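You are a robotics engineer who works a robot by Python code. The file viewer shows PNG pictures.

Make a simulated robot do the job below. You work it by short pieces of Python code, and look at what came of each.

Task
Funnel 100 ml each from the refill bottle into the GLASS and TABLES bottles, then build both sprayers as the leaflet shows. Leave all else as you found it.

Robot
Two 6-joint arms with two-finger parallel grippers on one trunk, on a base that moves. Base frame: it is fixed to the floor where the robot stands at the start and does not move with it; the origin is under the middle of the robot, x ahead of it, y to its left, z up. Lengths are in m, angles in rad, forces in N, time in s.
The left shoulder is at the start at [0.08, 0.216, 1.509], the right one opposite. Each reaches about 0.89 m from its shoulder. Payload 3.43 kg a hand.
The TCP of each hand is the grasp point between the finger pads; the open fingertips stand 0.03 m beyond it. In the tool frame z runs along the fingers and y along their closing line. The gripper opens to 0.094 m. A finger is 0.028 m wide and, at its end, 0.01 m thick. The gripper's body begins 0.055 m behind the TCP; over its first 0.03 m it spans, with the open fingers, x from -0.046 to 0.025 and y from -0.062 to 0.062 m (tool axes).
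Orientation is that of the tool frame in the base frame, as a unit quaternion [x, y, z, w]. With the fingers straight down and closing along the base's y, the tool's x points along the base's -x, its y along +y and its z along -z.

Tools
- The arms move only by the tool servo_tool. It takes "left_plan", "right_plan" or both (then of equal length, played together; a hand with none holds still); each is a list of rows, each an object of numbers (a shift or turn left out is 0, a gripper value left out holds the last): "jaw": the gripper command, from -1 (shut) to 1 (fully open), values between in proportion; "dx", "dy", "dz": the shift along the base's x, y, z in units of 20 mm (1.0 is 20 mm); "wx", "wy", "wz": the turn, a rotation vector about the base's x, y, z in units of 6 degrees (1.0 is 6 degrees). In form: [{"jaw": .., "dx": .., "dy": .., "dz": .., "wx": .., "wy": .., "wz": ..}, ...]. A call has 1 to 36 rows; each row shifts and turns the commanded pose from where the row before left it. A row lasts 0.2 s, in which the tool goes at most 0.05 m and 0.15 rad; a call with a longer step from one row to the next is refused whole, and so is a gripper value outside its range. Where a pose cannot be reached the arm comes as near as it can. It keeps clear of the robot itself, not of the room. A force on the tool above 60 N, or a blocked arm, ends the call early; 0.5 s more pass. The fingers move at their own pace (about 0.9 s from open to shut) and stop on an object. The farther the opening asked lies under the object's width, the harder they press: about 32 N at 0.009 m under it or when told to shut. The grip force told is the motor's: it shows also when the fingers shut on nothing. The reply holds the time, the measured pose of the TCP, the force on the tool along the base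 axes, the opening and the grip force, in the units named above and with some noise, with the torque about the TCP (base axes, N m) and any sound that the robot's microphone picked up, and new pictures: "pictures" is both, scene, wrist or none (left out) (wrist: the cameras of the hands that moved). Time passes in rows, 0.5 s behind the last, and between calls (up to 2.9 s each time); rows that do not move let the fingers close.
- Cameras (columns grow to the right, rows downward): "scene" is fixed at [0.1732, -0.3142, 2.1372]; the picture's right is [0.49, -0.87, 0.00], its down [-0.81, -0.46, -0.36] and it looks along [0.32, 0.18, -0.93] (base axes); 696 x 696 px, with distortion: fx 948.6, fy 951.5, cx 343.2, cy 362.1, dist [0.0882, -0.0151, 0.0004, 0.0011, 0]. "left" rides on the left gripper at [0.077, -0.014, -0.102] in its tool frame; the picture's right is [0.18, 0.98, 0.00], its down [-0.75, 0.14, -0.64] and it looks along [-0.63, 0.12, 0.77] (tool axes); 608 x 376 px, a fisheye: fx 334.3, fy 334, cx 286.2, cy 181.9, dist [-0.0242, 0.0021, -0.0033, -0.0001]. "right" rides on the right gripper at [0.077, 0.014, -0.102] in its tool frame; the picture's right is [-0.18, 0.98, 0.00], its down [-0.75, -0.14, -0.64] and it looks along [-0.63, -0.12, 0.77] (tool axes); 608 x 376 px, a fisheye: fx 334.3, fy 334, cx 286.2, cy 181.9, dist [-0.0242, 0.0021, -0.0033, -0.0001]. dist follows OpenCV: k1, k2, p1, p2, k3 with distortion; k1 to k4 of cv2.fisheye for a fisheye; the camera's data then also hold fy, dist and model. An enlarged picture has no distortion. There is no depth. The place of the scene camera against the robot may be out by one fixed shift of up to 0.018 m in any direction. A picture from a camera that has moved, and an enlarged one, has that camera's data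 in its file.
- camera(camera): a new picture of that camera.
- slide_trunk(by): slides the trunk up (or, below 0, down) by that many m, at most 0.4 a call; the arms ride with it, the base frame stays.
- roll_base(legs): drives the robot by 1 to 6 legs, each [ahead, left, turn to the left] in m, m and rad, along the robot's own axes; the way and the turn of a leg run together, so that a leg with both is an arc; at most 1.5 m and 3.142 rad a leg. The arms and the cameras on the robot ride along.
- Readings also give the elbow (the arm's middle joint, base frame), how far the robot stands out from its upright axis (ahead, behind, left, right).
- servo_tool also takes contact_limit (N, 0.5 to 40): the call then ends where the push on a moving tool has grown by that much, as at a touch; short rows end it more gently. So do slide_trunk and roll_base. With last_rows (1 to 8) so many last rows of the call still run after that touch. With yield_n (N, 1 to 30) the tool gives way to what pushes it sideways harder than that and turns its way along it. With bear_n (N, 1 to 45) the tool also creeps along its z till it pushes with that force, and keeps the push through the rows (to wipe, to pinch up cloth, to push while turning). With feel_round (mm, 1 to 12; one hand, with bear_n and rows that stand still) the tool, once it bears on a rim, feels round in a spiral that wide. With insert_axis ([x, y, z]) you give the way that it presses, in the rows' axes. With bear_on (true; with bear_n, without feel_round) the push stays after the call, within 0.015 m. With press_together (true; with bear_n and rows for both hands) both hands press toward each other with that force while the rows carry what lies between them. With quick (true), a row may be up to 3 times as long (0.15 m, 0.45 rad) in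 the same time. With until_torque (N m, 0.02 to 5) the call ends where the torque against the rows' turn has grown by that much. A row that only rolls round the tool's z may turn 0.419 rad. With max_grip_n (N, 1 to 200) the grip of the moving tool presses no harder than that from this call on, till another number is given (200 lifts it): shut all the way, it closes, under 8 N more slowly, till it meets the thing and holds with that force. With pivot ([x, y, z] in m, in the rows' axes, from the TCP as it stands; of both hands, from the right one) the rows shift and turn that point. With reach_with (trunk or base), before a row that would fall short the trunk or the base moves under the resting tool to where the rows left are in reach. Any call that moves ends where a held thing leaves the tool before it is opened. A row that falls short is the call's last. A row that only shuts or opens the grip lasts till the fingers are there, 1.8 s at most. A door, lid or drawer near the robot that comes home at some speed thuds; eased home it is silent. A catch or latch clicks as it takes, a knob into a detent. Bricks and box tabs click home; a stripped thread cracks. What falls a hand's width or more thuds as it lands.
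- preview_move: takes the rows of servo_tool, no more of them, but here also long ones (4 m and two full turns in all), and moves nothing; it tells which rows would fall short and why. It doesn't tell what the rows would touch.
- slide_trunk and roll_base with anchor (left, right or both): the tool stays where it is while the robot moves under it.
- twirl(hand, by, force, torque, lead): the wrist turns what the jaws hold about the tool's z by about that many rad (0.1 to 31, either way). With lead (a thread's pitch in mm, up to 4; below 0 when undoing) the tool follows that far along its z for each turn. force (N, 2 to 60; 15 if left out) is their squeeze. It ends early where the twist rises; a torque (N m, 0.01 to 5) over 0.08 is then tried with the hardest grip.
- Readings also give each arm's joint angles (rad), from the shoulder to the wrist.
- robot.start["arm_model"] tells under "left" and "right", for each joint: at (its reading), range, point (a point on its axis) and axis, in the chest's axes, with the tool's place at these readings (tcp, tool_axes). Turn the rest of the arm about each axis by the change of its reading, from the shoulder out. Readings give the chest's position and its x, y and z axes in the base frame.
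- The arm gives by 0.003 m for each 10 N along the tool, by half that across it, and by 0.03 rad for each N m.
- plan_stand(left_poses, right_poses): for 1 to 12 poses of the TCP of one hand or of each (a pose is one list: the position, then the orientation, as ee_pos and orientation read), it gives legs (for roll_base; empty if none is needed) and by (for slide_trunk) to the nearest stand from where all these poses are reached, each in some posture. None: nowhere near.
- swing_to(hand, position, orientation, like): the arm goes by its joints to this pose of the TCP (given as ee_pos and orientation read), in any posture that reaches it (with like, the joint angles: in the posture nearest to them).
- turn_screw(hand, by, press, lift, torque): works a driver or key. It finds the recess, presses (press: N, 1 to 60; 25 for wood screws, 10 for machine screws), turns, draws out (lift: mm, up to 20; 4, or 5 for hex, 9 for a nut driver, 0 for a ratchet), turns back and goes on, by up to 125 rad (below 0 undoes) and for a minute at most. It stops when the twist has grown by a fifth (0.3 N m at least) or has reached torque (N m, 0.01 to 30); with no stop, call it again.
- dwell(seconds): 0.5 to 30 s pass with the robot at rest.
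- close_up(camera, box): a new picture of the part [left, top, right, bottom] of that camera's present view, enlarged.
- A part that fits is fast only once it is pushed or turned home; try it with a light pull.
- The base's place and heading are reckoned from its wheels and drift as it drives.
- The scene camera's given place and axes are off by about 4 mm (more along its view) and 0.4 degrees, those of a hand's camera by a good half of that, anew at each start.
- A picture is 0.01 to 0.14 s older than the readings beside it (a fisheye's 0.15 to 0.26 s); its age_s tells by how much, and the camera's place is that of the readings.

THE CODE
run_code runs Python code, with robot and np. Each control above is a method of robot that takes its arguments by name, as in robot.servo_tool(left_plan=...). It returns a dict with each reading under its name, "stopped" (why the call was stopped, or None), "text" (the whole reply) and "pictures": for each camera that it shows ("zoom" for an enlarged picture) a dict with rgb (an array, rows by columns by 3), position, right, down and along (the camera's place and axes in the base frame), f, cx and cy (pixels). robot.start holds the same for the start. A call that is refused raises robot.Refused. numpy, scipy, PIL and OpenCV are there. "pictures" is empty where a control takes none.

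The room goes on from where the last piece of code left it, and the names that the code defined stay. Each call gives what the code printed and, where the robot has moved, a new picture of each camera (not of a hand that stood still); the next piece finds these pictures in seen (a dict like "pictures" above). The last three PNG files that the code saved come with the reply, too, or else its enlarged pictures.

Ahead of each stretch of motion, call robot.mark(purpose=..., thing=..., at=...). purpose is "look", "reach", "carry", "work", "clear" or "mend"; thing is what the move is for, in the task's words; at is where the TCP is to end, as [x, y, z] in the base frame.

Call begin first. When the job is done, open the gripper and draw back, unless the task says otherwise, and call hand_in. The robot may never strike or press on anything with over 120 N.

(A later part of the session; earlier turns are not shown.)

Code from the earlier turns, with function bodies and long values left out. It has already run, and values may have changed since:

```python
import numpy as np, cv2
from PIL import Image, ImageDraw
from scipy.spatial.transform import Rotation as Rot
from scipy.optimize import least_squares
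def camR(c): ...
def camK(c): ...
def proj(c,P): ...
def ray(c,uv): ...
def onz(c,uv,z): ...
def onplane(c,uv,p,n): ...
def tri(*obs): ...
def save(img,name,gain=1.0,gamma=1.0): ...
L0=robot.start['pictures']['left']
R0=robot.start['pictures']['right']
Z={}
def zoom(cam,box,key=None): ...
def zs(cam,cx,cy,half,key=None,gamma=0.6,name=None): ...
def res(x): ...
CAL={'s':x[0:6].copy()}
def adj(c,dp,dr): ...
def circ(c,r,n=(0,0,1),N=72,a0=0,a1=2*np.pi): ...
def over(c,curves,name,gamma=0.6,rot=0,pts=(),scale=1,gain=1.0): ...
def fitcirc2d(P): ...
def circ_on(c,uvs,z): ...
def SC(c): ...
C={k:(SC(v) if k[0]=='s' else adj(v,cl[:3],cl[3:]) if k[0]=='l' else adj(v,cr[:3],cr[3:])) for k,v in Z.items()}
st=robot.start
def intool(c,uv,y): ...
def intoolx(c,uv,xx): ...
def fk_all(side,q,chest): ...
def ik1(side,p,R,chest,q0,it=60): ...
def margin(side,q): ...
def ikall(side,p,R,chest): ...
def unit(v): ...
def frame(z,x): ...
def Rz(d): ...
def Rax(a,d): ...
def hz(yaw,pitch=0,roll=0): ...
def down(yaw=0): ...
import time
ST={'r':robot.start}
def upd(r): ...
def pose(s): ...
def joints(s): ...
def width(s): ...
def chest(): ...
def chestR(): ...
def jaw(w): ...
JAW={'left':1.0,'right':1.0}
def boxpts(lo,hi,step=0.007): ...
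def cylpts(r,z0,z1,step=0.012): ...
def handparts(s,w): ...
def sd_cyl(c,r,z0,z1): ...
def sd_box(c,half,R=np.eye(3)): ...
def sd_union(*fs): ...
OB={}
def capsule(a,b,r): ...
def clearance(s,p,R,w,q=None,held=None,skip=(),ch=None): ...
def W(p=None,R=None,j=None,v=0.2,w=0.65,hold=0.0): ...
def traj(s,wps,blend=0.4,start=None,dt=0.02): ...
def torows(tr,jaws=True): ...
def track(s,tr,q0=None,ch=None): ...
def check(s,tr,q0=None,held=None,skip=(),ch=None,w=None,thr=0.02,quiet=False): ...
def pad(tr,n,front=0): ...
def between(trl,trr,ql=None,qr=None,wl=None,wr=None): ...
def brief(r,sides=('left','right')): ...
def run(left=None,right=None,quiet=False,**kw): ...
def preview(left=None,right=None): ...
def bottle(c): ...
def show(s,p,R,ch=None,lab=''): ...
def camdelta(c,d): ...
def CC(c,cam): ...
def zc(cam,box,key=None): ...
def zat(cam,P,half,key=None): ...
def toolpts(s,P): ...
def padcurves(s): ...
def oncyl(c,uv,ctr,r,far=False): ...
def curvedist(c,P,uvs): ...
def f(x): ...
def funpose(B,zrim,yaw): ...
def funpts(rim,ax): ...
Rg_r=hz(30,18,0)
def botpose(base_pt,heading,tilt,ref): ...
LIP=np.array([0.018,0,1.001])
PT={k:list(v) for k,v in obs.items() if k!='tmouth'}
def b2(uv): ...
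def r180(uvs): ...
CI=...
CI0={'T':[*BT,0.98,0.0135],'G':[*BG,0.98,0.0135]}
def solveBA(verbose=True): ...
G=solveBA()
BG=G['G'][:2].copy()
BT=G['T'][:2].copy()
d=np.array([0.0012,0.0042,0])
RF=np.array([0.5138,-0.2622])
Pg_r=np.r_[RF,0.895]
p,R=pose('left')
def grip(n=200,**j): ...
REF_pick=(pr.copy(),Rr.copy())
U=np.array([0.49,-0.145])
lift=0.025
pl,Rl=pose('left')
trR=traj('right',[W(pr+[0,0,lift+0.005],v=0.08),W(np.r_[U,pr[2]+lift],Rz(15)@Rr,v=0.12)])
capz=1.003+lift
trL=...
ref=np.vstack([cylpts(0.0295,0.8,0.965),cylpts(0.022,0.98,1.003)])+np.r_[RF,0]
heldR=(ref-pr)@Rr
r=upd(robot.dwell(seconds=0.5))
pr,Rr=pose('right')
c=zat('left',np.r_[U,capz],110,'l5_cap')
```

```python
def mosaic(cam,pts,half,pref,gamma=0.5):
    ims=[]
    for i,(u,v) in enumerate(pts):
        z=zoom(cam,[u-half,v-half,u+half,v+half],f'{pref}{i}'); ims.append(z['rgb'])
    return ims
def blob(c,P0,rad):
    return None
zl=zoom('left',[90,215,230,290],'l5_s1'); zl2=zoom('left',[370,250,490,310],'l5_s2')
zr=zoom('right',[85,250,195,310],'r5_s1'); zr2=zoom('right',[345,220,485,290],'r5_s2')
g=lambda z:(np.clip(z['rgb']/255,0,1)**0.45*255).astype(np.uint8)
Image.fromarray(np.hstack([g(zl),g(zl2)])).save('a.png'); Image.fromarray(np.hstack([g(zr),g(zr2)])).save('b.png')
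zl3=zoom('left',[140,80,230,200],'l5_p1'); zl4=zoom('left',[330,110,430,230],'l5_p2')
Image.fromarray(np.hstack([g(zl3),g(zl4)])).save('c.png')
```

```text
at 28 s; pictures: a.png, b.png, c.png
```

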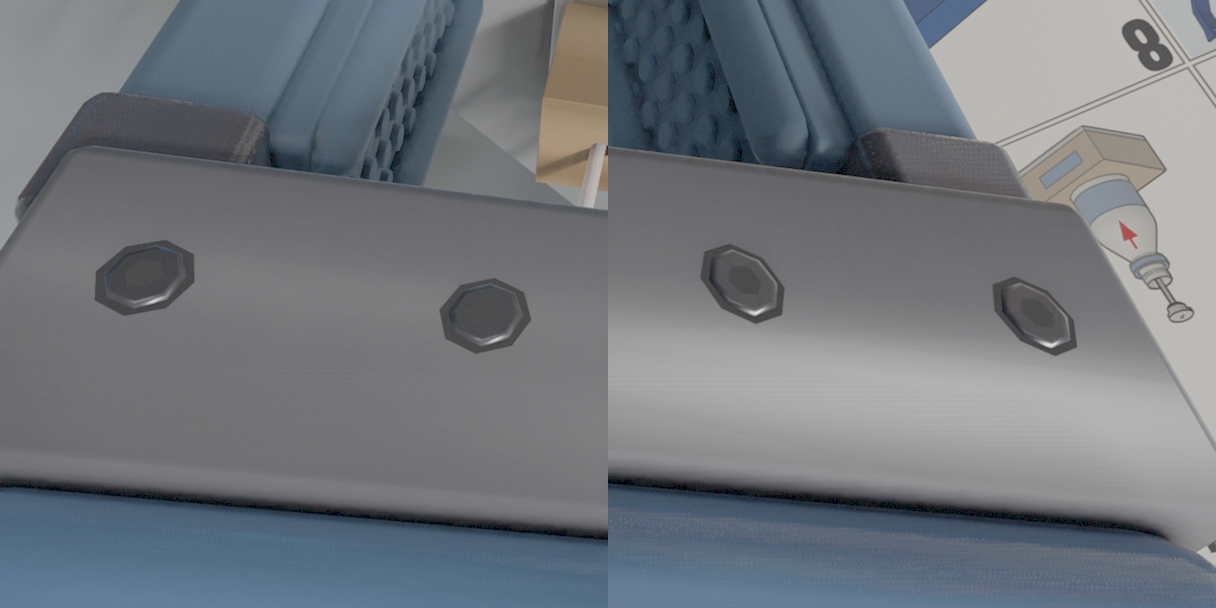

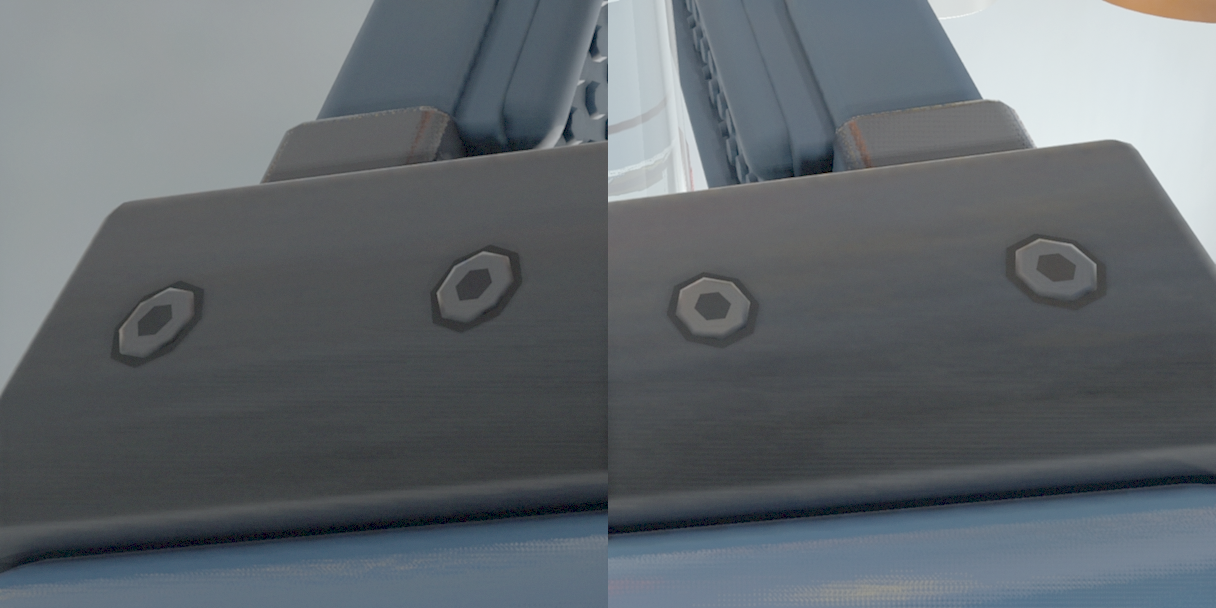

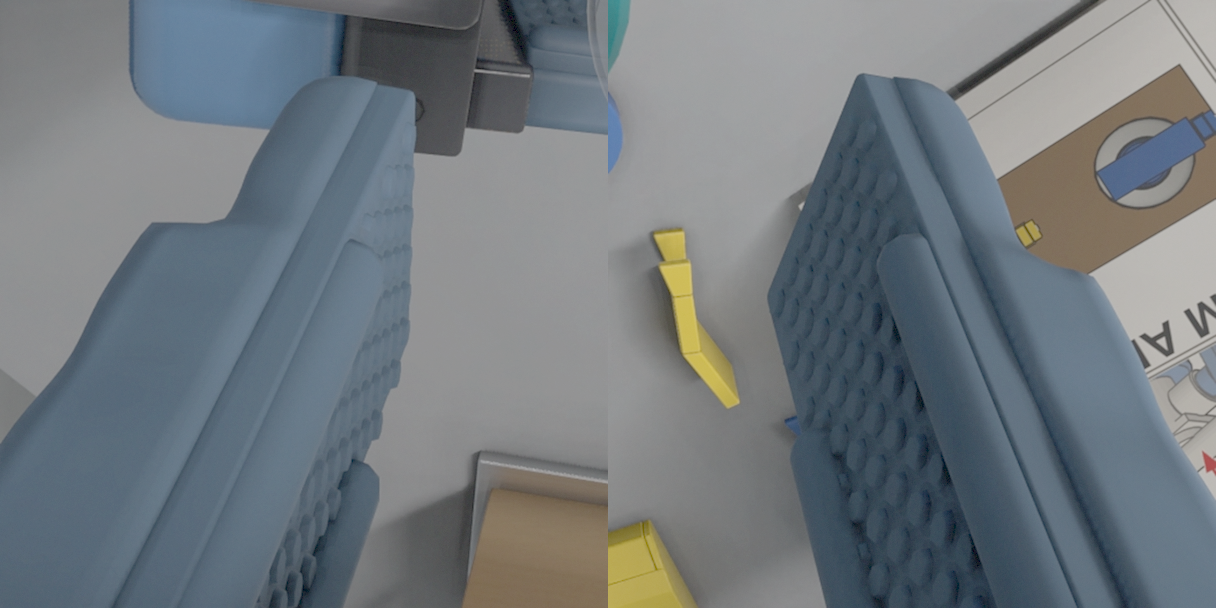

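```python
def mount(c,p,R): return R.T@(np.array(c['position'])-p), camR(c)@R
for s,k in(('left','l5_s1'),('right','r5_s1')):
    print(mount(Z[k],*pose(s))[0],mount(robot.start['pictures'][s],np.array(robot.start[s+'_ee_pos']),Rot.from_quat(robot.start[s+'_orientation']).as_matrix())[0]); print(mount(Z[k],*pose(s))[1])
print(seen['scene']['position'],seen['scene']['along'],ST['r']['chest axes'],ST['r']['robot x, y, heading'])
MT={}
a=[mount(Z['l5_s1'],*pose('left')),mount(L0,np.array(st['left_ee_pos']),Rot.from_quat(st['left_orientation']).as_matrix())]
b=[mount(Z['r5_s1'],*pose('right')),mount(R0,np.array(st['right_ee_pos']),Rot.from_quat(st['right_orientation']).as_matrix())]
Fm=np.diag([1,-1,1.]); Fx=np.diag([-1,1,1.])
pm=np.mean([m[0] for m in a]+[Fm@m[0] for m in b],0); Rm=Rot.from_matrix([m[1] for m in a]+[Fx@m[1]@Fm for m in b]).mean().as_matrix()
MT['l']=(pm,Rm); MT['r']=(Fm@pm,Fx@Rm@Fm); print(pm,Rm)
def intoolcam(k,c=None):
    c=dict(Z[k] if c is None else c); p,M=MT[k[0]]; c['position']=p; c['right'],c['down'],c['along']=M; return c
TF=[('l5_s1','s2',-1,0,(145,277)),('l5_s1','s1',-1,0,(485.5,315.5)),('l5_s2','s1',1,0,(134.5,283.5)),('l5_s2','s2',1,0,(427,316.5)),
    ('r5_s1','s2',-1,0,(157,324)),('r5_s1','s1',-1,0,(476.5,289)),('r5_s2','s1',1,0,(106,310)),('r5_s2','s2',1,0,(448,272)),
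    ('l5_p1','n',-1,.0749,(414,91)),('l5_p2','n',1,.0749,(253,73)),('l5_p2','f',1,.0749,(159,297)),
    ('rF','n',1,.0941,(88,158)),('rF','f',1,.0941,(87,313)),('rG','n',-1,.0941,(450,102)),('rG','f',-1,.0941,(514,238)),
    ('r1_f','n',-1,.0404,(152,393)),('r1_f','n',1,.0404,(433,341)),('r2_f','n',-1,.0129,(198,198)),('r2_f','n',1,.0129,(330,173)),
    ('l2_f','n',-1,.094,(66,245)),('l2_f','n',1,.094,(494,321)),('l2_f','f',1,.094,(450,403))]
def tfpt(t,kind,sg,w):
    if kind=='s1': return np.array([t[0],sg*t[1],t[3]])
    if kind=='s2': return np.array([t[0],sg*t[2],t[3]])
    return np.array([t[4] if kind=='n' else -t[4],sg*(w/2+t[5]),t[6]])
TP=np.array([0.025,0.025,0.05,-0.065,0.0135,0.001,0.029]); TP0=TP.copy(); TPs=np.array([0.0007,.05,.05,.05,.001,.002,.001])
def shot(k): return (k[0],)+tuple(np.round(Z[k]['position']*500).astype(int))
SH={}
def solveBA(verbose=True,sp=0.0007,sr=0.0015):
    global TP
    names=list(PT); cn=list(CI)
    P0=np.array([tri(*[(CC(Z[k],k),uv) for k,uv in PT[n]])[0] for n in names])
    keys=sorted({k for n in names for k,_ in PT[n]}|{k for n in cn for k,_ in CI[n]})
    shots=sorted({shot(k) for k in keys if k[0]!='s'}); si={s:i for i,s in enumerate(shots)}
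    nP=3*len(names); nC=4*len(cn); o1=25; o2=o1+nP; o3=o2+nC
    x0=np.r_[CAL['s'],CAL['l'],CAL['r'],TP,P0.ravel(),np.concatenate([CI0[n] for n in cn]),np.zeros(6*len(shots))]
    tc={k:intoolcam(k) for k in {t[0] for t in TF}}
    def res(x,lab=None):
        D=x[o3:].reshape(-1,6); cs={}
        for k in keys:
            if k[0]=='s': cs[k]=adj(Z[k],x[0:3],x[3:6])
            else: d=D[si[shot(k)]]; cs[k]=adj(camdelta(Z[k],x[6:12] if k[0]=='l' else x[12:18]),d[:3],d[3:])
        P=x[o1:o2].reshape(-1,3); Q=x[o2:o3].reshape(-1,4); out=[]
        for i,n in enumerate(names):
            for k,uv in PT[n]:
                e=proj(cs[k],P[i])[0]-uv; out+=list(e/1.3)
                if lab is not None: lab.append((n,k,np.round(e,1)))
        for i,n in enumerate(cn):
            cc=circ(Q[i,:3],Q[i,3],N=120)
            for k,uvs in CI[n]:
                e=curvedist(cs[k],cc,uvs); out+=list(e/1.5/np.sqrt(max(1,len(uvs)/4)))
                if lab is not None: lab.append((n,k,np.round(e,1)))
        tcs={k:camdelta(c,x[6:12] if k[0]=='l' else x[12:18]) for k,c in tc.items()}
        for k,kind,sg,w,uv in TF:
            e=proj(tcs[k],tfpt(x[18:25],kind,sg,w))[0]-uv; out+=list(e/(1.0 if kind[0]=='s' else 2.5))
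            if lab is not None: lab.append(('known',k+kind,np.round(e,1)))
        out+=list(x[0:3]/0.01)+list(x[3:6]/0.005)+list(x[6:9]/0.002)+list(x[9:12]/0.003)+list(x[12:15]/0.002)+list(x[15:18]/0.003)
        out+=list((x[18:25]-TP0)/TPs)+list((D[:,:3]/sp).ravel())+list((D[:,3:]/sr).ravel())
        return np.array(out)
    s=least_squares(res,x0,loss='soft_l1',x_scale=0.001,max_nfev=40); x=s.x
    CAL['s'],CAL['l'],CAL['r']=x[0:6].copy(),x[6:12].copy(),x[12:18].copy(); TP=x[18:25].copy()
    sd=np.sqrt(np.diag(np.linalg.inv(s.jac.T@s.jac)))
    lab=[]; res(x,lab); out={n:x[o1+3*i:o1+3+3*i] for i,n in enumerate(names)}
    for i,n in enumerate(cn): out[n]=x[o2:o3].reshape(-1,4)[i]; CI0[n]=list(out[n])
    print('cal mm/mrad\n',np.round(x[:18].reshape(3,6)*1000,2),'\nsd\n',np.round(sd[:18].reshape(3,6)*1000,2),'cost',s.cost,'TP',np.round(TP*1000,2))
    for s_,d in zip(shots,x[o3:].reshape(-1,6)): print(s_[0],np.array(s_[1:])/500,np.round(d*1000,1))
    if verbose:
        for n in out: print(n,out[n],[(k,e.tolist()) for m,k,e in lab if m==n])
        print([(k,e.tolist()) for m,k,e in lab if m=='known'])
    for k in Z: C[k]=CC(Z[k],k)
    return out
t0=time.time(); G=solveBA(); print(time.time()-t0)
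```

```text
[ 0.0776 -0.0134 -0.1019] [ 0.0763 -0.0135 -0.1012]
[[ 0.1822  0.9833  0.0007]
 [-0.7539  0.1401 -0.6419]
 [-0.6313  0.1164  0.7668]]
[ 0.0772  0.0149 -0.104 ] [ 0.0783  0.0154 -0.1031]
[[-0.1836  0.983  -0.0011]
 [-0.7542 -0.1416 -0.6413]
 [-0.6305 -0.1169  0.7673]]
[ 0.1732 -0.3142  2.1372] [ 0.3169  0.1773 -0.9317] [[1.0, 0.0, -0.0006], [0.0, 1.0, 0.0003], [0.0006, -0.0003, 1.0]] [0.0001, -0.0007, 0.001]
[ 0.0773 -0.0143 -0.1025] [[ 0.1838  0.983   0.0008]
 [-0.7537  0.1414 -0.6418]
 [-0.631   0.1174  0.7669]]
cal mm/mrad
 [[ 0.33 13.77  2.53 -1.28 -1.19 -0.29]
 [ 0.43 -1.4  -0.65 -2.58  1.59 -3.49]
 [ 0.15 -1.14  0.11  1.87 -2.37  1.97]] 
sd
 [[3.62 4.39 3.57 3.12 2.79 1.81]
 [0.19 0.51 0.72 2.03 1.36 0.88]
 [0.2  0.5  0.71 1.92 1.43 0.87]] cost 38.12787961372618 TP [ 24.69  21.38  38.98 -64.98  13.66   0.71  29.  ]
l [0.36  0.128 1.136] [-0.   0.7  0.4 -0.7 -0.6 -0.2]
l [0.366 0.16  1.112] [-0.2 -1.3  0.5 -0.1  0.7 -0.5]
l [ 0.45  -0.088  1.186] [-1.  -0.1  0.4  0.7  0.4  0.3]
r [ 0.25  -0.386  1.134] [ 0.5  0.  -0.1  0.3 -0.2 -0.4]
r [ 0.346 -0.342  0.876] [-0.1  0.3 -1.7 -0.4  0.5  0.4]
r [ 0.406 -0.156  1.114] [ 0.6 -0.1 -0.4 -5.7 -0.3 -0.3]
funnel_tip [ 0.5279 -0.1435  0.8813] [('lA', [-0.6, -0.1]), ('rA', [-0.3, -0.4]), ('sA', [-0.6, -0.7])]
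stand_br_top [ 0.5554 -0.0502  0.8514] [('lA', [0.2, -0.1]), ('rA', [-0.2, 0.4]), ('sA', [-0.1, 0.1])]
stand_fr_top [ 0.4569 -0.0623  0.851 ] [('rA', [-0.1, 0.9]), ('sA', [-0.2, 0.9]), ('lC', [0.9, 0.6])]
stand_fr_bot [ 0.4585 -0.0609  0.8025] [('rA', [-0.1, 0.3]), ('sA', [-0.2, 0.1])]
leaf_br [ 0.6969 -0.1384  0.8047] [('lA', [0.3, 0.5]), ('sA', [-0.0, -0.4]), ('l3_t', [-0.9, 0.3]), ('l1_a', [3.0, 0.4])]
leaf_bl [0.5998 0.2688 0.8052] [('lC', [-0.0, -0.1]), ('sC', [0.3, -0.3]), ('r2_b', [-0.3, -0.9])]
ypiston [ 0.4366 -0.1363  0.821 ] [('rA', [-0.1, 0.2]), ('sA', [-0.2, 0.1])]
bpiston [ 0.5829 -0.4062  0.8221] [('rB', [0.7, -0.1]), ('sB', [1.1, 0.4])]
tube1 [ 0.7038 -0.3001  0.9646] [('lB', [-0.0, -0.1]), ('sB', [-0.0, -0.1])]
tube2 [ 0.673  -0.3413  0.9644] [('lB', [-0.0, -0.1]), ('sB', [0.0, -0.1])]
holder_c [ 0.6291 -0.3389  0.8034] [('lB', [-0.4, 0.1]), ('sB', [-0.8, -0.6]), ('rB', [-0.4, -0.2])]
bnoz [0.5932 0.0199 0.8126] [('lD', [0.2, -0.5]), ('sA', [0.8, -0.9]), ('rA', [0.7, -0.6]), ('r2_b', [-0.2, 0.6])]
bring [ 0.6415 -0.1911  0.8028] [('lA', [0.1, 0.7]), ('sA', [-0.1, 0.6])]
holder_d [ 0.7006 -0.2568  0.7991] [('l3_t', [0.1, 0.1]), ('sB', [-0.0, 0.3])]
stand_fl [0.4283 0.1844 0.8499] [('r2_b', [-0.3, 1.4]), ('lF', [0.7, 0.4]), ('s1_a', [0.2, 1.0])]
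T [ 0.5004 -0.0018  0.975   0.0135] [('lD', [-0.4, -0.0, -0.5, -1.6, 0.4, 0.6]), ('sD', [1.3, 1.1, 0.7, 1.2]), ('r2_b', [0.8, 0.2, -1.3, -0.2, -0.2, 1.1]), ('l1_a', [-0.3, 1.4, 2.8, 0.2, 0.4, 0.3]), ('l3_t', [-0.7, -0.6, -0.4, -2.3, -0.6, -0.8, -0.3, -1.7]), ('r3_m', [0.4, -1.0, -1.7])]
G [0.4838 0.1369 0.9749 0.0135] [('lF', [0.7, -0.9, -3.1, -0.1, -0.1, -1.2, -3.9]), ('l3_f', [0.4, 1.9, 0.9, -0.1, -0.8, 5.0]), ('r2_b', [-0.7, 0.7, 1.5, 1.8, 0.6, -0.1]), ('r3_m', [1.5, -0.1, -0.0, 0.4, 0.9])]
[('l5_s1s2', [0.3, -0.0]), ('l5_s1s1', [-0.2, -0.3]), ('l5_s2s1', [0.0, 0.2]), ('l5_s2s2', [0.2, 0.1]), ('r5_s1s2', [-0.0, -0.1]), ('r5_s1s1', [0.1, -0.6]), ('r5_s2s1', [-0.1, 0.3]), ('r5_s2s2', [0.1, 0.4]), ('l5_p1n', [0.7, 0.7]), ('l5_p2n', [-2.5, -0.5]), ('l5_p2f', [-0.2, -0.2]), ('rFn', [1.2, 0.0]), ('rFf', [-0.6, -6.3]), ('rGn', [-0.9, -1.0]), ('rGf', [-1.0, 2.8]), ('r1_fn', [-2.6, -1.1]), ('r1_fn', [-0.8, 1.5]), ('r2_fn', [-0.5, -0.6]), ('r2_fn', [2.0, 0.9]), ('l2_fn', [-0.8, 0.4]), ('l2_fn', [-3.4, -0.9]), ('l2_ff', [-1.5, 9.5])]
49.51755714416504
at 28 s; pictures: none, as the robot has not moved
```

```python
def tcp_of(c,k):
    p,M=MT[k[0]]; R=camR(c).T@M; return np.array(c['position'])-R@p,R
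def cpose(s):
    return tcp_of(robot.camera(camera=s)['pictures'][s],s)
def toolpts(s,P):
    p,R=cpose(s); return p+np.atleast_2d(P)@R.T
def padcurves(s):
    w=width(s)/2+0.0007; p,R=cpose(s); return [p+np.array([[.0137,y,-.03],[.0137,y,.029],[-.0137,y,.029],[-.0137,y,-.03]])@R.T for y in(w,-w)]
for s in('left','right'):
    p,R=cpose(s); q,Q=pose(s); f_=fk_all(s,joints(s),np.zeros(3))
    print(s,p,'reading-cam',np.round((q-p)*1000,1),np.round(Rot.from_matrix(Q@R.T).as_rotvec()*1000,1),'fk-cam',np.round((chestR()@f_[0]+chest()-p)*1000,1))
BG=G['G'][:2].copy(); BT=G['T'][:2].copy(); ZM=0.975
c=C['l5_cap']=CC(Z['l5_cap'],'l')
cs=zat('scene',np.r_[U,capz],25,'s5_cap'); save(cs['rgb'],'a.png',gamma=0.6)
cl_=zat('left',np.r_[U,capz],52,'l5_cap2'); save(cl_['rgb'],'b.png',gamma=0.6)
```

```text
left [ 0.4903 -0.1443  1.0844] reading-cam [-0.4 -0.7  0.7] [0.  0.2 1.7] fk-cam [-2.3 -1.6  1.5]
right [ 0.4902 -0.1459  0.9196] reading-cam [ 1.4  0.5 -0.5] [ 0.5 -0.4 -0.5] fk-cam [ 0.2 -0.4 -0.5]
at 28 s; pictures: a.png, b.png
```

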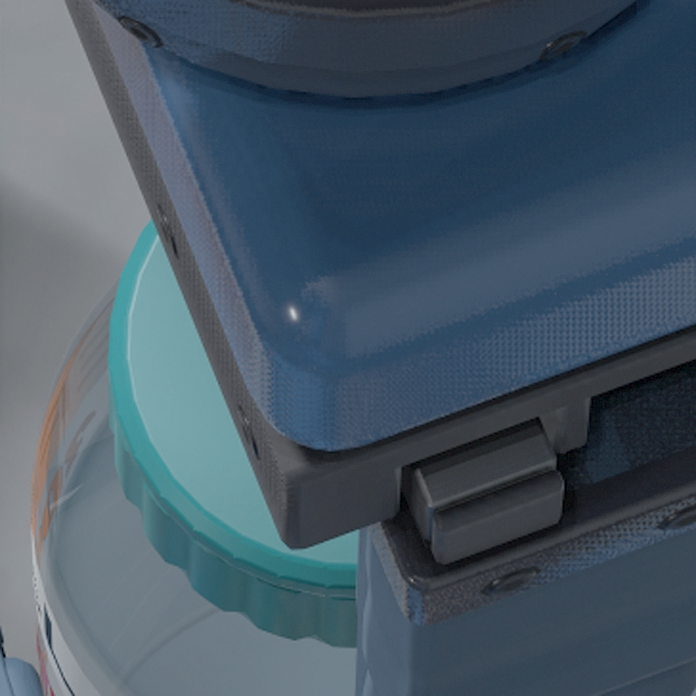

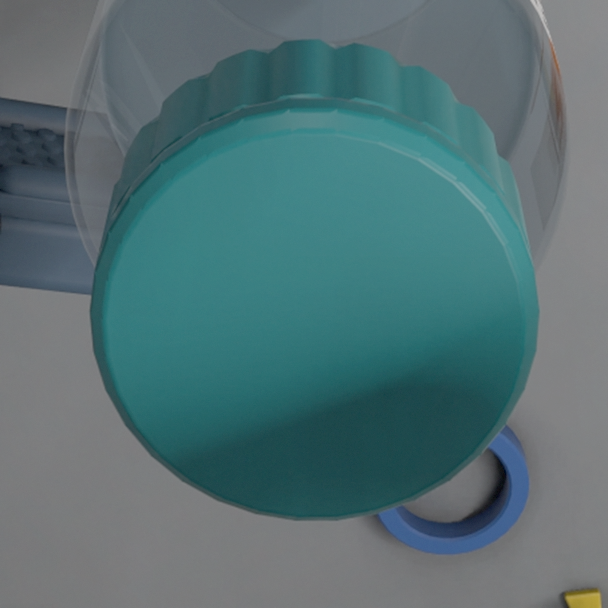

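```python
def fitcircle(obs,x0,n=(0,0,1),rprior=None,zprior=None,sig=None):
    def f(x):
        cc=circ(x[:3],x[3],n,N=240); out=[curvedist(c,cc,uv)/(1.5 if sig is None else sig[i]) for i,(c,uv) in enumerate(obs)]
        if rprior: out.append([(x[3]-rprior[0])/rprior[1]])
        if zprior: out.append([(x[2]-zprior[0])/zprior[1]])
        return np.concatenate(out)
    s=least_squares(f,x0,x_scale=0.001,loss='soft_l1'); print('circle',s.x,np.round(s.fun,1)); return s.x
ol=(C['l5_cap2'],[(90,310),(108,400),(180,482),(300,520),(400,505),(490,440),(538,330),(520,235),(440,140),(300,108),(190,142),(112,228)])
os_=(C['s5_cap'],[(110,340),(122,280),(150,228),(130,445),(190,520),(270,570),(350,588)])
x1=fitcircle([ol],[*U,capz,0.0218],rprior=(0.0218,0.0001)); x2=fitcircle([ol,os_],[*U,capz,0.0218],sig=[1.5,6])
p,R=cpose('left'); print(R.T@(x1[:3]-p),R.T@(x2[:3]-p),x2[:3]-p)
```

```text
circle [ 0.4915 -0.1453  1.0267  0.0218] [-0.8  1.   1.4  0.1  0.  -1.3  0.  -0.5  2.5  0.4 -0.1 -1.7  0. ]
circle [ 0.4898 -0.1444  1.0304  0.0213] [-1.   0.8  1.4  0.1  0.1 -1.2  0.1 -0.5  2.4  0.2 -0.5 -2.1  0.4 -0.1 -0.7  0.9  0.7  1.2  1.8]
[-0.0014  0.      0.0577] [ 0.0004 -0.0003  0.0541] [-0.0005 -0.0001 -0.0541]
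at 28 s; pictures: none, as the robot has not moved
```

```python
p,R=pose('left')
tgt=p+[0.0004,-0.0005,-0.0414]
robot.mark(purpose='reach',thing='cap of the refill bottle',at=[float(v) for v in tgt])
r=run(left=traj('left',[W(tgt,j=jaw(0.06),v=0.08)],blend=0.3))
r=grip(left=-1.0); brief(r)
CAP_L=pose('left'); CAP_R=pose('right'); CAP_Lc=cpose('left'); CAP_Rc=cpose('right'); print(CAP_Lc[0],CAP_Rc[0])
robot.mark(purpose='work',thing='cap of the refill bottle',at=[float(v) for v in tgt+[0,0,0.006]])
r=upd(robot.twirl(hand='left',by=-14,force=30,torque=2.5,lead=-3)); print(r['text'])
```

```text
left p [ 0.4908 -0.1452  1.0461] F [-0.9, 0.2, 0.1] T [0.01, 0.01, 0.0] w 0.0602 g 0.0 q [-0.72  0.57  0.    1.2   0.   -1.77  0.03]
t 29.3 stopped: None | left joints allow a turn about the tool's z of: [2.967, -2.967] | chest [-0.0003, -0.0011, 1.5079]
   left err mm [0.5 0.3 2.4] deg [-0.  0.  0.]
left p [ 0.4906 -0.1447  1.0457] F [0.9, -1.4, 0.0] T [-0.07, -0.02, 0.02] w 0.0424 g 32.3 q [-0.72  0.57  0.    1.2   0.   -1.77  0.03]
t 30.9 stopped: None | left joints allow a turn about the tool's z of: [2.967, -2.967] | chest [-0.0003, -0.0011, 1.5079]
left p [ 0.4906 -0.1447  1.0457] F [0.9, -1.4, 0.0] T [-0.07, -0.02, 0.02] w 0.0424 g 32.3 q [-0.72  0.57  0.    1.2   0.   -1.77  0.03]
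right p [ 0.4916 -0.1451  0.9194] F [0.2, 1.4, -1.9] T [-0.09, 0.03, -0.02] w 0.0613 g 31.6 q [ 0.24 -0.09  0.    1.25  1.46 -0.95 -1.86]
t 30.9 stopped: None | left joints allow a turn about the tool's z of: [2.967, -2.967] | chest [-0.0003, -0.0011, 1.5079]
[ 0.4913 -0.1445  1.0433] [ 0.4906 -0.1447  0.9201]
time: 64.3
left_ee_pos: [0.4908, -0.1457, 1.0563]
left_orientation: [0.818, -0.575, 0.003, -0.003]
left_force: [0.4, 0.1, 0.6]
left_wrist_torque: [0.0, 0.02, 0.04]
left_width: 0.0424
left_gripper_force: 32.3
left_joint angles: [-0.724, 0.578, 0.0, 1.223, -0.005, -1.796, 2.642]
left_elbow: [0.2502, 0.0629, 1.2243]
right_ee_pos: [0.4917, -0.1455, 0.9206]
right_orientation: [-0.309, 0.748, 0.224, 0.543]
right_force: [0.8, 0.7, -3.4]
right_wrist_torque: [0.02, -0.02, 0.01]
right_width: 0.0613
right_gripper_force: 32.1
right_joint angles: [0.239, -0.091, 0.0, 1.255, 1.459, -0.953, -1.852]
right_elbow: [0.0828, -0.2173, 1.1404]
trunk travel left (down, up): [-0.84, 0.0]
robot x, y, heading: [0.0001, -0.0007, 0.001]
stands out: [0.554, 0.332, 0.314, 0.337]
chest position: [-0.0003, -0.001, 1.5079]
chest axes: [[1.0, 0.0, -0.0005], [0.0, 1.0, 0.0001], [0.0005, -0.0001, 1.0]]
fingers rolled: -8.901
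strokes: 4
stopped: it has come off its thread and is still held
at 64 s; pictures: scene, left
```

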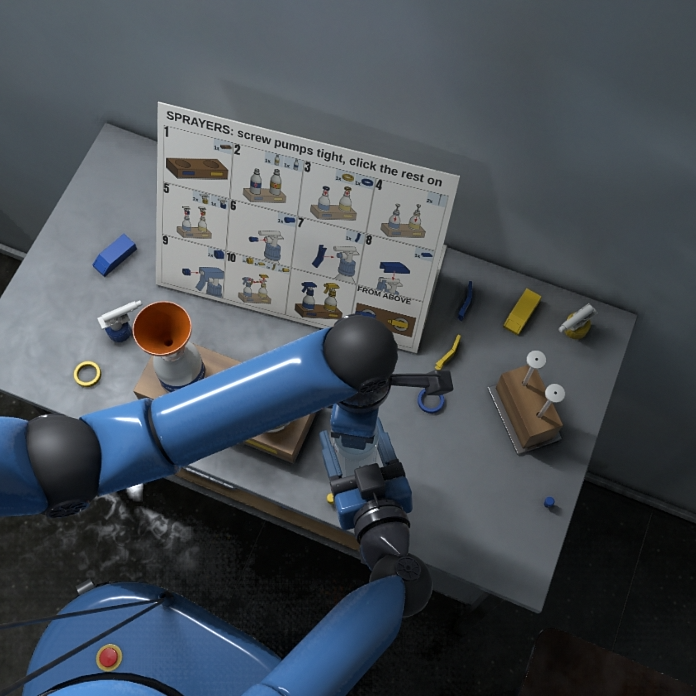

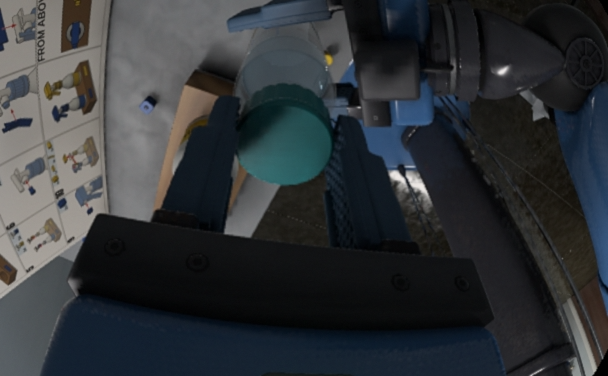

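```python
CAP_off=pose('left')
def bottle(c): return sd_union(sd_cyl(c,0.0335,0.8,0.915),sd_cyl(c,0.029,0.9,0.928),sd_cyl(c,0.022,0.9,0.94),sd_cyl(c,0.019,0.9,0.956),sd_cyl(c,0.0142,0.9,ZM))
OB.update(glass=bottle(BG),tables=bottle(BT)); OB['funnel']=sd_union(sd_cyl(BG,0.038,1.005,1.021),sd_cyl(BG,0.026,0.99,1.02))
# bottle frame -> right tool, from the pick
p0,R0_=REF_pick
Rt0=Rz(60)@R0_          # tool when the bottle frame's pour side is +x
def botpose(pt,heading,tilt,ref=None):
    ref=LIP if ref is None else ref
    Rb=Rz(heading-90)@Rax([0,1,0],tilt)
    return np.array(pt)+Rb@(np.array([0,0,p0[2]])-np.array(ref)),Rb@Rt0
LIP=np.array([0.018,0,1.001])
ref=np.vstack([cylpts(0.0305,0.8,0.965,0.008),cylpts(0.025,0.973,0.974,0.006),cylpts(0.02,0.982,1.001,0.006)]); heldR=(ref-[0,0,p0[2]])@Rt0
HD=75; pd=np.array([np.cos(np.radians(HD-90)),np.sin(np.radians(HD-90))])
def lipat(B,s,z): return np.r_[B+pd*s,z]
pl,Rl=pose('left'); pr,Rr=pose('right')
CAPXY=np.array([0.445,0.375])
trL=traj('left',[W(pl+[0,0,0.035],v=0.08),W([0.44,0.02,1.09],down(-125)),W([0.43,0.27,1.065],down(-50)),W(np.r_[CAPXY,0.98],down(-20)),W(np.r_[CAPXY,0.845],down(-10))])
capheld=cylpts(0.022,0.014,0.034,0.006)
qL=check('left',trL,held=capheld,w=0.043,thr=0.04)
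Pa,Ra=botpose(lipat(BG,-0.085,1.06),HD,20)
trR=traj('right',[W(hold=1.6),W([0.40,-0.09,0.95],Rz(15)@Rr,v=0.12),W(Pa,Ra,v=0.12)],blend=0.6)
qR=check('right',trR,held=heldR,w=0.061,thr=0.04); between(trL,trR,wl=0.043,wr=0.061)
tp=traj('right',[W(*botpose(lipat(BG,-0.04,1.065),HD,45)),W(*botpose(lipat(BG,-0.012,1.052),HD,68)),W(*botpose(lipat(BG,-0.008,1.046),HD,76)),W(*botpose(lipat(BG,-0.008,1.042),HD,86))],start=(Pa,Ra))
check('right',tp,q0=qR[-1],held=heldR,w=0.061,thr=0.04)
print(np.degrees(np.arctan2(Rl[1,0],Rl[0,0])))
```

```text
left rows 39 ikerr 0.8081@39 margin 0.00 max dq 0.14 q_end [ 0.41  0.17  0.    1.18  0.   -1.34  3.  ]
   near: [('held', 'table', np.float64(11.0), 39), ('fing', 'table', np.float64(15.0), 39), ('held', 'funnel', np.float64(20.9), 26), ('fing', 'funnel', np.float64(23.8), 27), ('fing', 'bpump', np.float64(37.7), 39)]
right rows 27 ikerr 0.0000@9 margin 0.87 max dq 0.09 q_end [-0.68 -0.06  0.    1.38  1.41 -0.71 -1.26]
   near: [('held', 'ypiston', np.float64(9.7), 10), ('held', 'stand', np.float64(23.1), 13), ('held', 'table', np.float64(25.8), 8), ('body', 'funnel', np.float64(32.4), 27), ('fing', 'tables', np.float64(39.1), 17), ('held', 'funnel', np.float64(39.8), 24)]
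   between arms (np.float64(0.0411), 25, 'fing', 'body')
right rows 11 ikerr 0.0000@3 margin 0.91 max dq 0.12 q_end [-0.53  0.03  0.    1.38  1.63 -1.1  -0.24]
   near: [('held', 'funnel', np.float64(5.5), 9), ('body', 'funnel', np.float64(17.1), 6)]
-70.20972304612512
at 64 s; pictures: none, as the robot has not moved
```

```python
trL=traj('left',[W(pl+[0,0,0.035],v=0.08),W([0.45,0.02,1.09],down(75)),W([0.44,0.27,1.07],down(20)),W(np.r_[CAPXY,0.98],down(0)),W(np.r_[CAPXY,0.843],down(-30))])
qL=check('left',trL,held=capheld,w=0.043,thr=0.04)
Pa,Ra=botpose(lipat(BG,-0.085,1.065),HD,15)
trR=traj('right',[W(hold=1.8),W([0.40,-0.10,0.965],Rz(15)@Rr,v=0.1),W(Pa,Ra,v=0.1)],blend=0.6)
qR=check('right',trR,held=heldR,w=0.061,thr=0.04); between(trL,trR,wl=0.043,wr=0.061)
preview(left=trL,right=trR)
```

```text
left rows 24 ikerr 0.0404@11 margin 0.00 max dq 0.22 q_end [ 0.41  0.17  0.    1.17  0.   -1.34 -0.94]
   near: [('held', 'table', np.float64(9.0), 24), ('fing', 'table', np.float64(13.0), 24), ('held', 'funnel', np.float64(22.5), 13), ('fing', 'funnel', np.float64(25.4), 13)]
right rows 32 ikerr 0.0000@10 margin 0.83 max dq 0.08 q_end [-0.67 -0.06  0.    1.38  1.39 -0.69 -1.32]
   near: [('held', 'ypiston', np.float64(12.7), 11), ('held', 'table', np.float64(25.8), 8), ('body', 'funnel', np.float64(28.1), 32), ('held', 'stand', np.float64(29.1), 14), ('held', 'funnel', np.float64(38.3), 29)]
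   between arms (np.float64(0.0437), 0, 'fing', 'body')
   preview: left hand would fall short: row 6, 7, 8, 9, 10, 12, 14 (row 6: joint 5 at its end (1 is at the shoulder); short by 0.013 m and 0.035 rad; another posture of the arm reaches the last pose; with reach_with the robot looks for a place from which the rows are in reach)
at 64 s; pictures: scene
```

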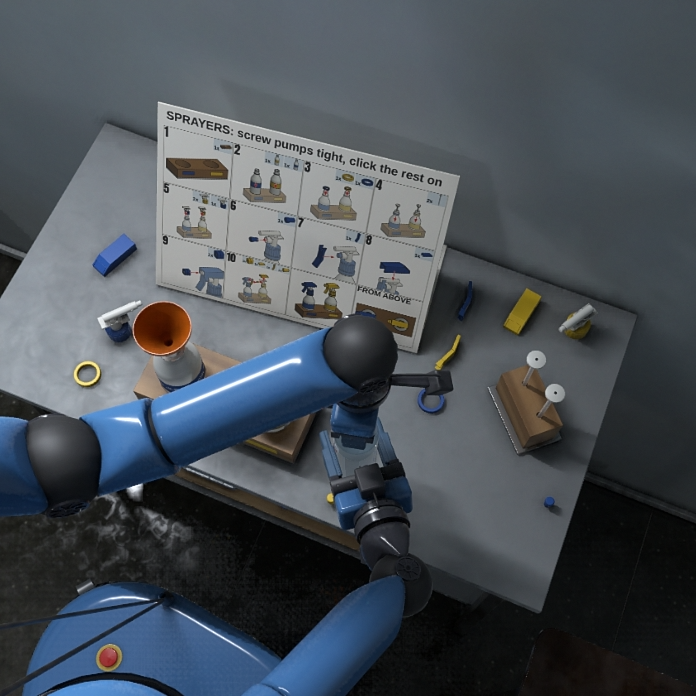

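```python
def lean(R,deg,head=0): return Rax([-np.sin(np.radians(head)),np.cos(np.radians(head)),0],-deg)@R
trL=traj('left',[W(pl+[0,0,0.035],v=0.08),W([0.47,0.02,1.095],lean(down(75),15,-20)),W([0.46,0.27,1.08],lean(down(20),15)),W(np.r_[CAPXY,0.98],down(0)),W(np.r_[CAPXY,0.843],down(-30))])
qL=check('left',trL,held=capheld,w=0.043,thr=0.04)
Pa,Ra=botpose(lipat(BG,-0.092,1.065),HD,15)
trR=traj('right',[W(hold=1.8),W([0.40,-0.10,0.965],Rz(15)@Rr,v=0.1),W(Pa,Ra,v=0.1)],blend=0.6)
qR=check('right',trR,held=heldR,w=0.061,thr=0.04); between(trL,trR,wl=0.043,wr=0.061)
pv=preview(left=trL,right=trR)
if 'every row is in reach' in pv['text']:
    robot.mark(purpose='carry',thing='cap of the refill bottle',at=[float(v) for v in np.r_[CAPXY,0.835]])
    r=run(left=trL,right=trR)
    p,R=pose('left'); r=run(left=traj('left',[W(p+[0,0,-0.016],v=0.015)],blend=0),contact_limit=3)
```

```text
left rows 25 ikerr 0.0000@18 margin 0.08 max dq 0.21 q_end [ 0.41  0.17  0.    1.17  0.   -1.34 -0.94]
   near: [('held', 'table', np.float64(9.0), 25), ('fing', 'table', np.float64(13.0), 25), ('held', 'funnel', np.float64(27.3), 13), ('fing', 'funnel', np.float64(30.1), 12)]
right rows 32 ikerr 0.0000@10 margin 0.83 max dq 0.08 q_end [-0.69 -0.07  0.    1.39  1.39 -0.68 -1.32]
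   near: [('held', 'ypiston', np.float64(12.4), 11), ('held', 'table', np.float64(25.8), 8), ('held', 'stand', np.float64(28.9), 14), ('body', 'funnel', np.float64(34.0), 32)]
   between arms (np.float64(0.0437), 0, 'fing', 'body')
   preview: every row is in reach
left p [0.4467 0.3739 0.8421] F [0.7, -0.5, 0.3] T [0.0, 0.02, -0.02] w 0.0427 g 32.5 q [ 0.41  0.17  0.    1.16 -0.   -1.34 -0.92]
right p [0.3512 0.1718 0.9654] F [-0.3, -0.4, -3.3] T [-0.03, -0.01, 0.02] w 0.0613 g 31.8 q [-0.69 -0.08  0.    1.4   1.39 -0.67 -1.32]
t 71.1 stopped: None | left joints allow a turn about the tool's z of: [2.094, -3.84] / right joints allow a turn about the tool's z of: [4.189, -1.571] | chest [-0.0006, 0.0001, 1.5085]
   left err mm [ 1.7 -1.1 -0.9] deg [0.28 0.16 0.2 ]
   right err mm [-0.4 -0.5 -1.6] deg [-0.07 -0.08 -0.08]
left p [0.4439 0.3743 0.8378] F [-0.3, 0.2, 1.8] T [-0.08, 0.0, 0.0] w 0.0425 g 31.7 q [ 0.41  0.18  0.    1.14 -0.   -1.32 -0.93]
t 72.3 stopped: stopped in row 4 (left hand): the force on the tool changed by as much as was asked; the commanded pose now lies on the row's line, as far along as the tool got | left joints allow a turn about the tool's z of: [2.094, -3.84] / stopped in row 4 (left hand): the force on the tool changed by as much as was asked; the commanded pose now lies on the row's line, as far along as the tool got | chest [-0.0007, 0.0001, 1.5085]
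   left err mm [-2.8  0.4 11.7] deg [-0.11  0.03  0.  ]
at 72 s; pictures: scene, right, left
```

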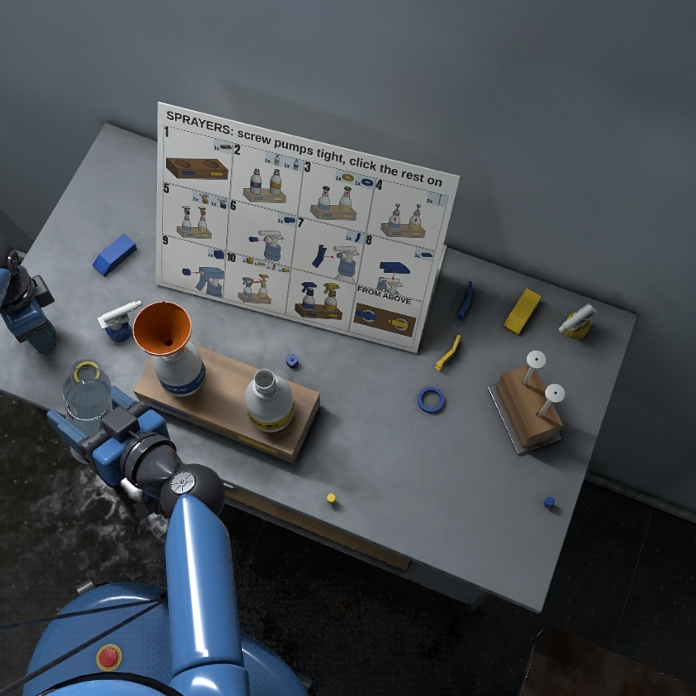

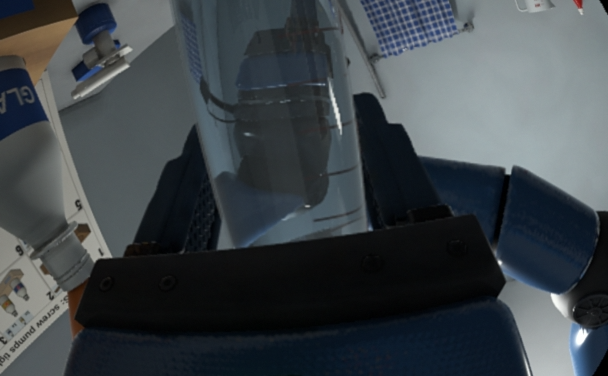

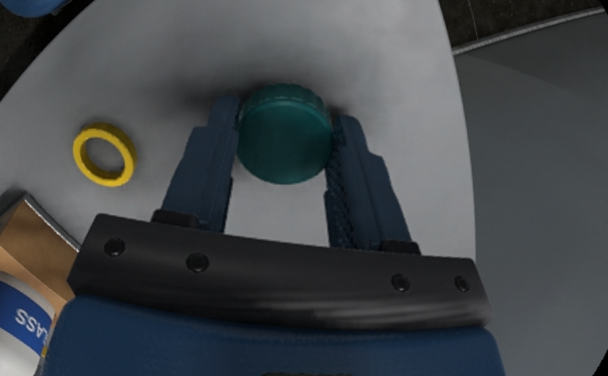

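```python
def cmp():
    for s in('left','right'):
        p,R=cpose(s); q,Q=pose(s); f_=fk_all(s,joints(s),np.zeros(3))
        print(s,'cam',p,'reading-cam',np.round((q-p)*1000,1),np.round(Rot.from_matrix(Q@R.T).as_rotvec()*1000,1),'fk-cam',np.round((chestR()@f_[0]+chest()-p)*1000,1))
cmp(); CAP_set=pose('left'); CAP_setc=cpose('left')
c=zat('left',[0.428,0.277,0.805],50,'l6_ring')
pl,Rl=pose('left'); OB['cap']=sd_cyl(pl,0.0225,0.8,0.822)
Pw=np.array([0.50,0.29,1.075]); Rw=hz(-80,50)
trL=traj('left',[W(j=jaw(0.07),hold=0.5),W(pl+[0,0,0.07],j=jaw(0.07),v=0.15),W([0.475,0.35,1.02],hz(-65,65),1.0),W(Pw,Rw)])
qL=check('left',trL,thr=0.04)
tp=traj('right',[W(*botpose(lipat(BG,-0.04,1.068),HD,45)),W(*botpose(lipat(BG,-0.012,1.054),HD,68)),W(*botpose(lipat(BG,-0.008,1.048),HD,76)),W(*botpose(lipat(BG,-0.008,1.044),HD,86))])
between(trL,[tp[0]],wr=0.061); between([trL[-1]],tp,ql=qL[-1],wr=0.061)
robot.mark(purpose='clear',thing='cap of the refill bottle',at=[float(v) for v in Pw])
r=run(left=trL); cmp()
```

```text
left cam [0.445  0.3748 0.8358] reading-cam [-1.1 -0.5  2. ] [ 3.2 -1.9 -0.1] fk-cam [-1.8 -0.9  1.8]
right cam [0.3525 0.1732 0.9686] reading-cam [-1.2 -1.5 -3. ] [-0.1 -1.9  0.9] fk-cam [-2.3 -1.1 -1.2]
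left rows 16 ikerr 0.0000@8 margin 0.01 max dq 0.12 q_end [ 0.47  0.27  0.    1.61  0.74 -2.   -1.59]
   near: [('fing', 'cap', np.float64(-10.4), 0), ('fing', 'table', np.float64(7.7), 1), ('body', 'bpump', np.float64(35.8), 0)]
   between arms (np.float64(0.117), 6, 'body', 'fing')
   between arms (np.float64(0.0879), 11, 'fing', 'fing')
left p [0.4991 0.2913 1.0745] F [-0.4, -0.1, -0.5] T [-0.01, 0.01, 0.01] w 0.0934 g 0.0 q [ 0.48  0.27  0.    1.61  0.74 -2.   -1.59]
t 76.3 stopped: None | left joints allow a turn about the tool's z of: [1.396, -4.538] | chest [-0.0005, 0.0001, 1.5085]
   left err mm [-0.9  1.3 -0.5] deg [-0.2   0.18  0.03]
left cam [0.5012 0.2899 1.0725] reading-cam [-2.1  1.4  2. ] [-1.2  1.7 -1.5] fk-cam [-2.4  0.2  1.2]
right cam [0.3526 0.1732 0.9685] reading-cam [-1.2 -1.4 -2.9] [-0.9 -1.2  0.1] fk-cam [-2.4 -1.1 -1.3]
at 76 s; pictures: scene, left, 133_zoom.png
```

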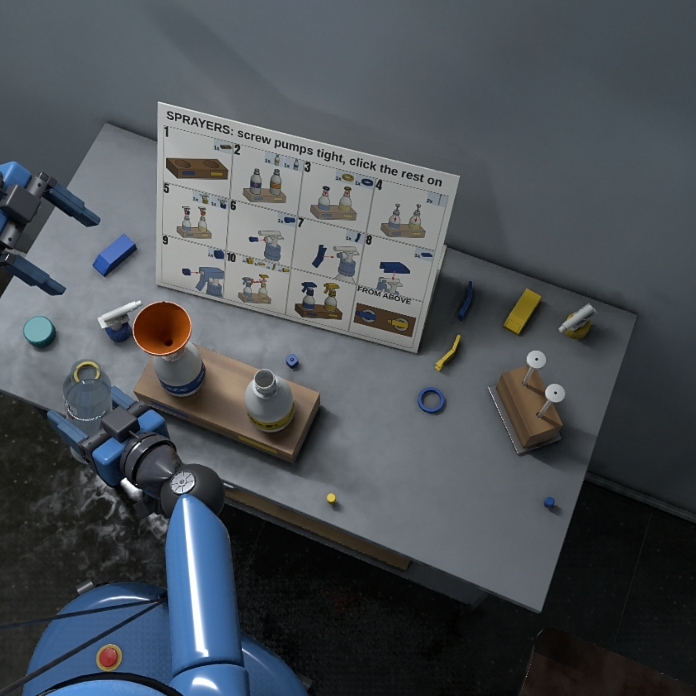

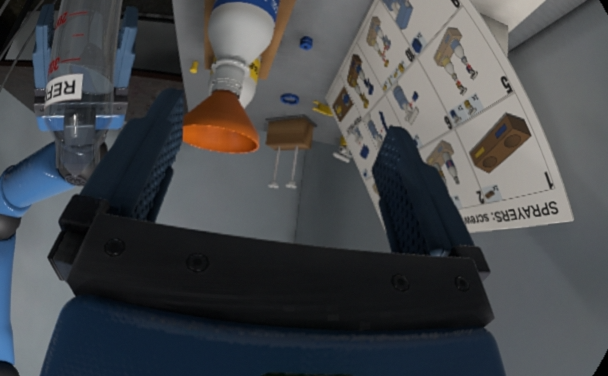

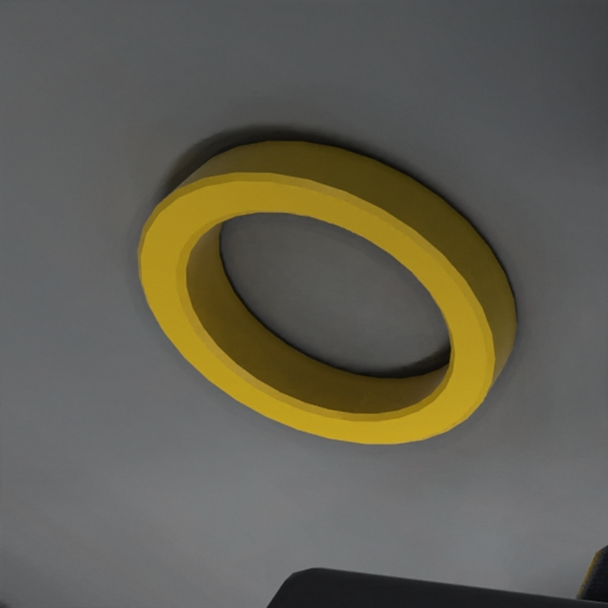

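```python
rpose=pose
def pose(s): return cpose(s)
r=upd(robot.dwell(seconds=0.5))
pr,Rr=pose('right')
def botframe():
    p,R=pose('right'); Rb=R@Rt0.T; return p-Rb@np.array([0,0,p0[2]]),Rb
def botcurves(prof=((0.0295,0.8),(0.0295,0.965),(0.018,0.982),(0.018,1.001))):
    o,Rb=botframe(); return [circ(o+Rb@[0,0,z],r_,Rb[:,2]) for r_,z in prof]
c=zc('left',[10,0,190,200],'l7_b'); over(c,botcurves(),'o1.png',rot=2)
c=zc('scene',[50,290,200,440],'s7_b'); over(c,botcurves()+[circ([*BG,1.018],0.037)],'o2.png')
c=zc('left',[170,50,280,160],'l7_f'); over(c,[circ([*BG,1.018],0.037),circ([*BG,ZM],0.0135)],'o3.png',rot=2)
```

```text
at 77 s; pictures: scene, o1.png, o2.png, o3.png
```

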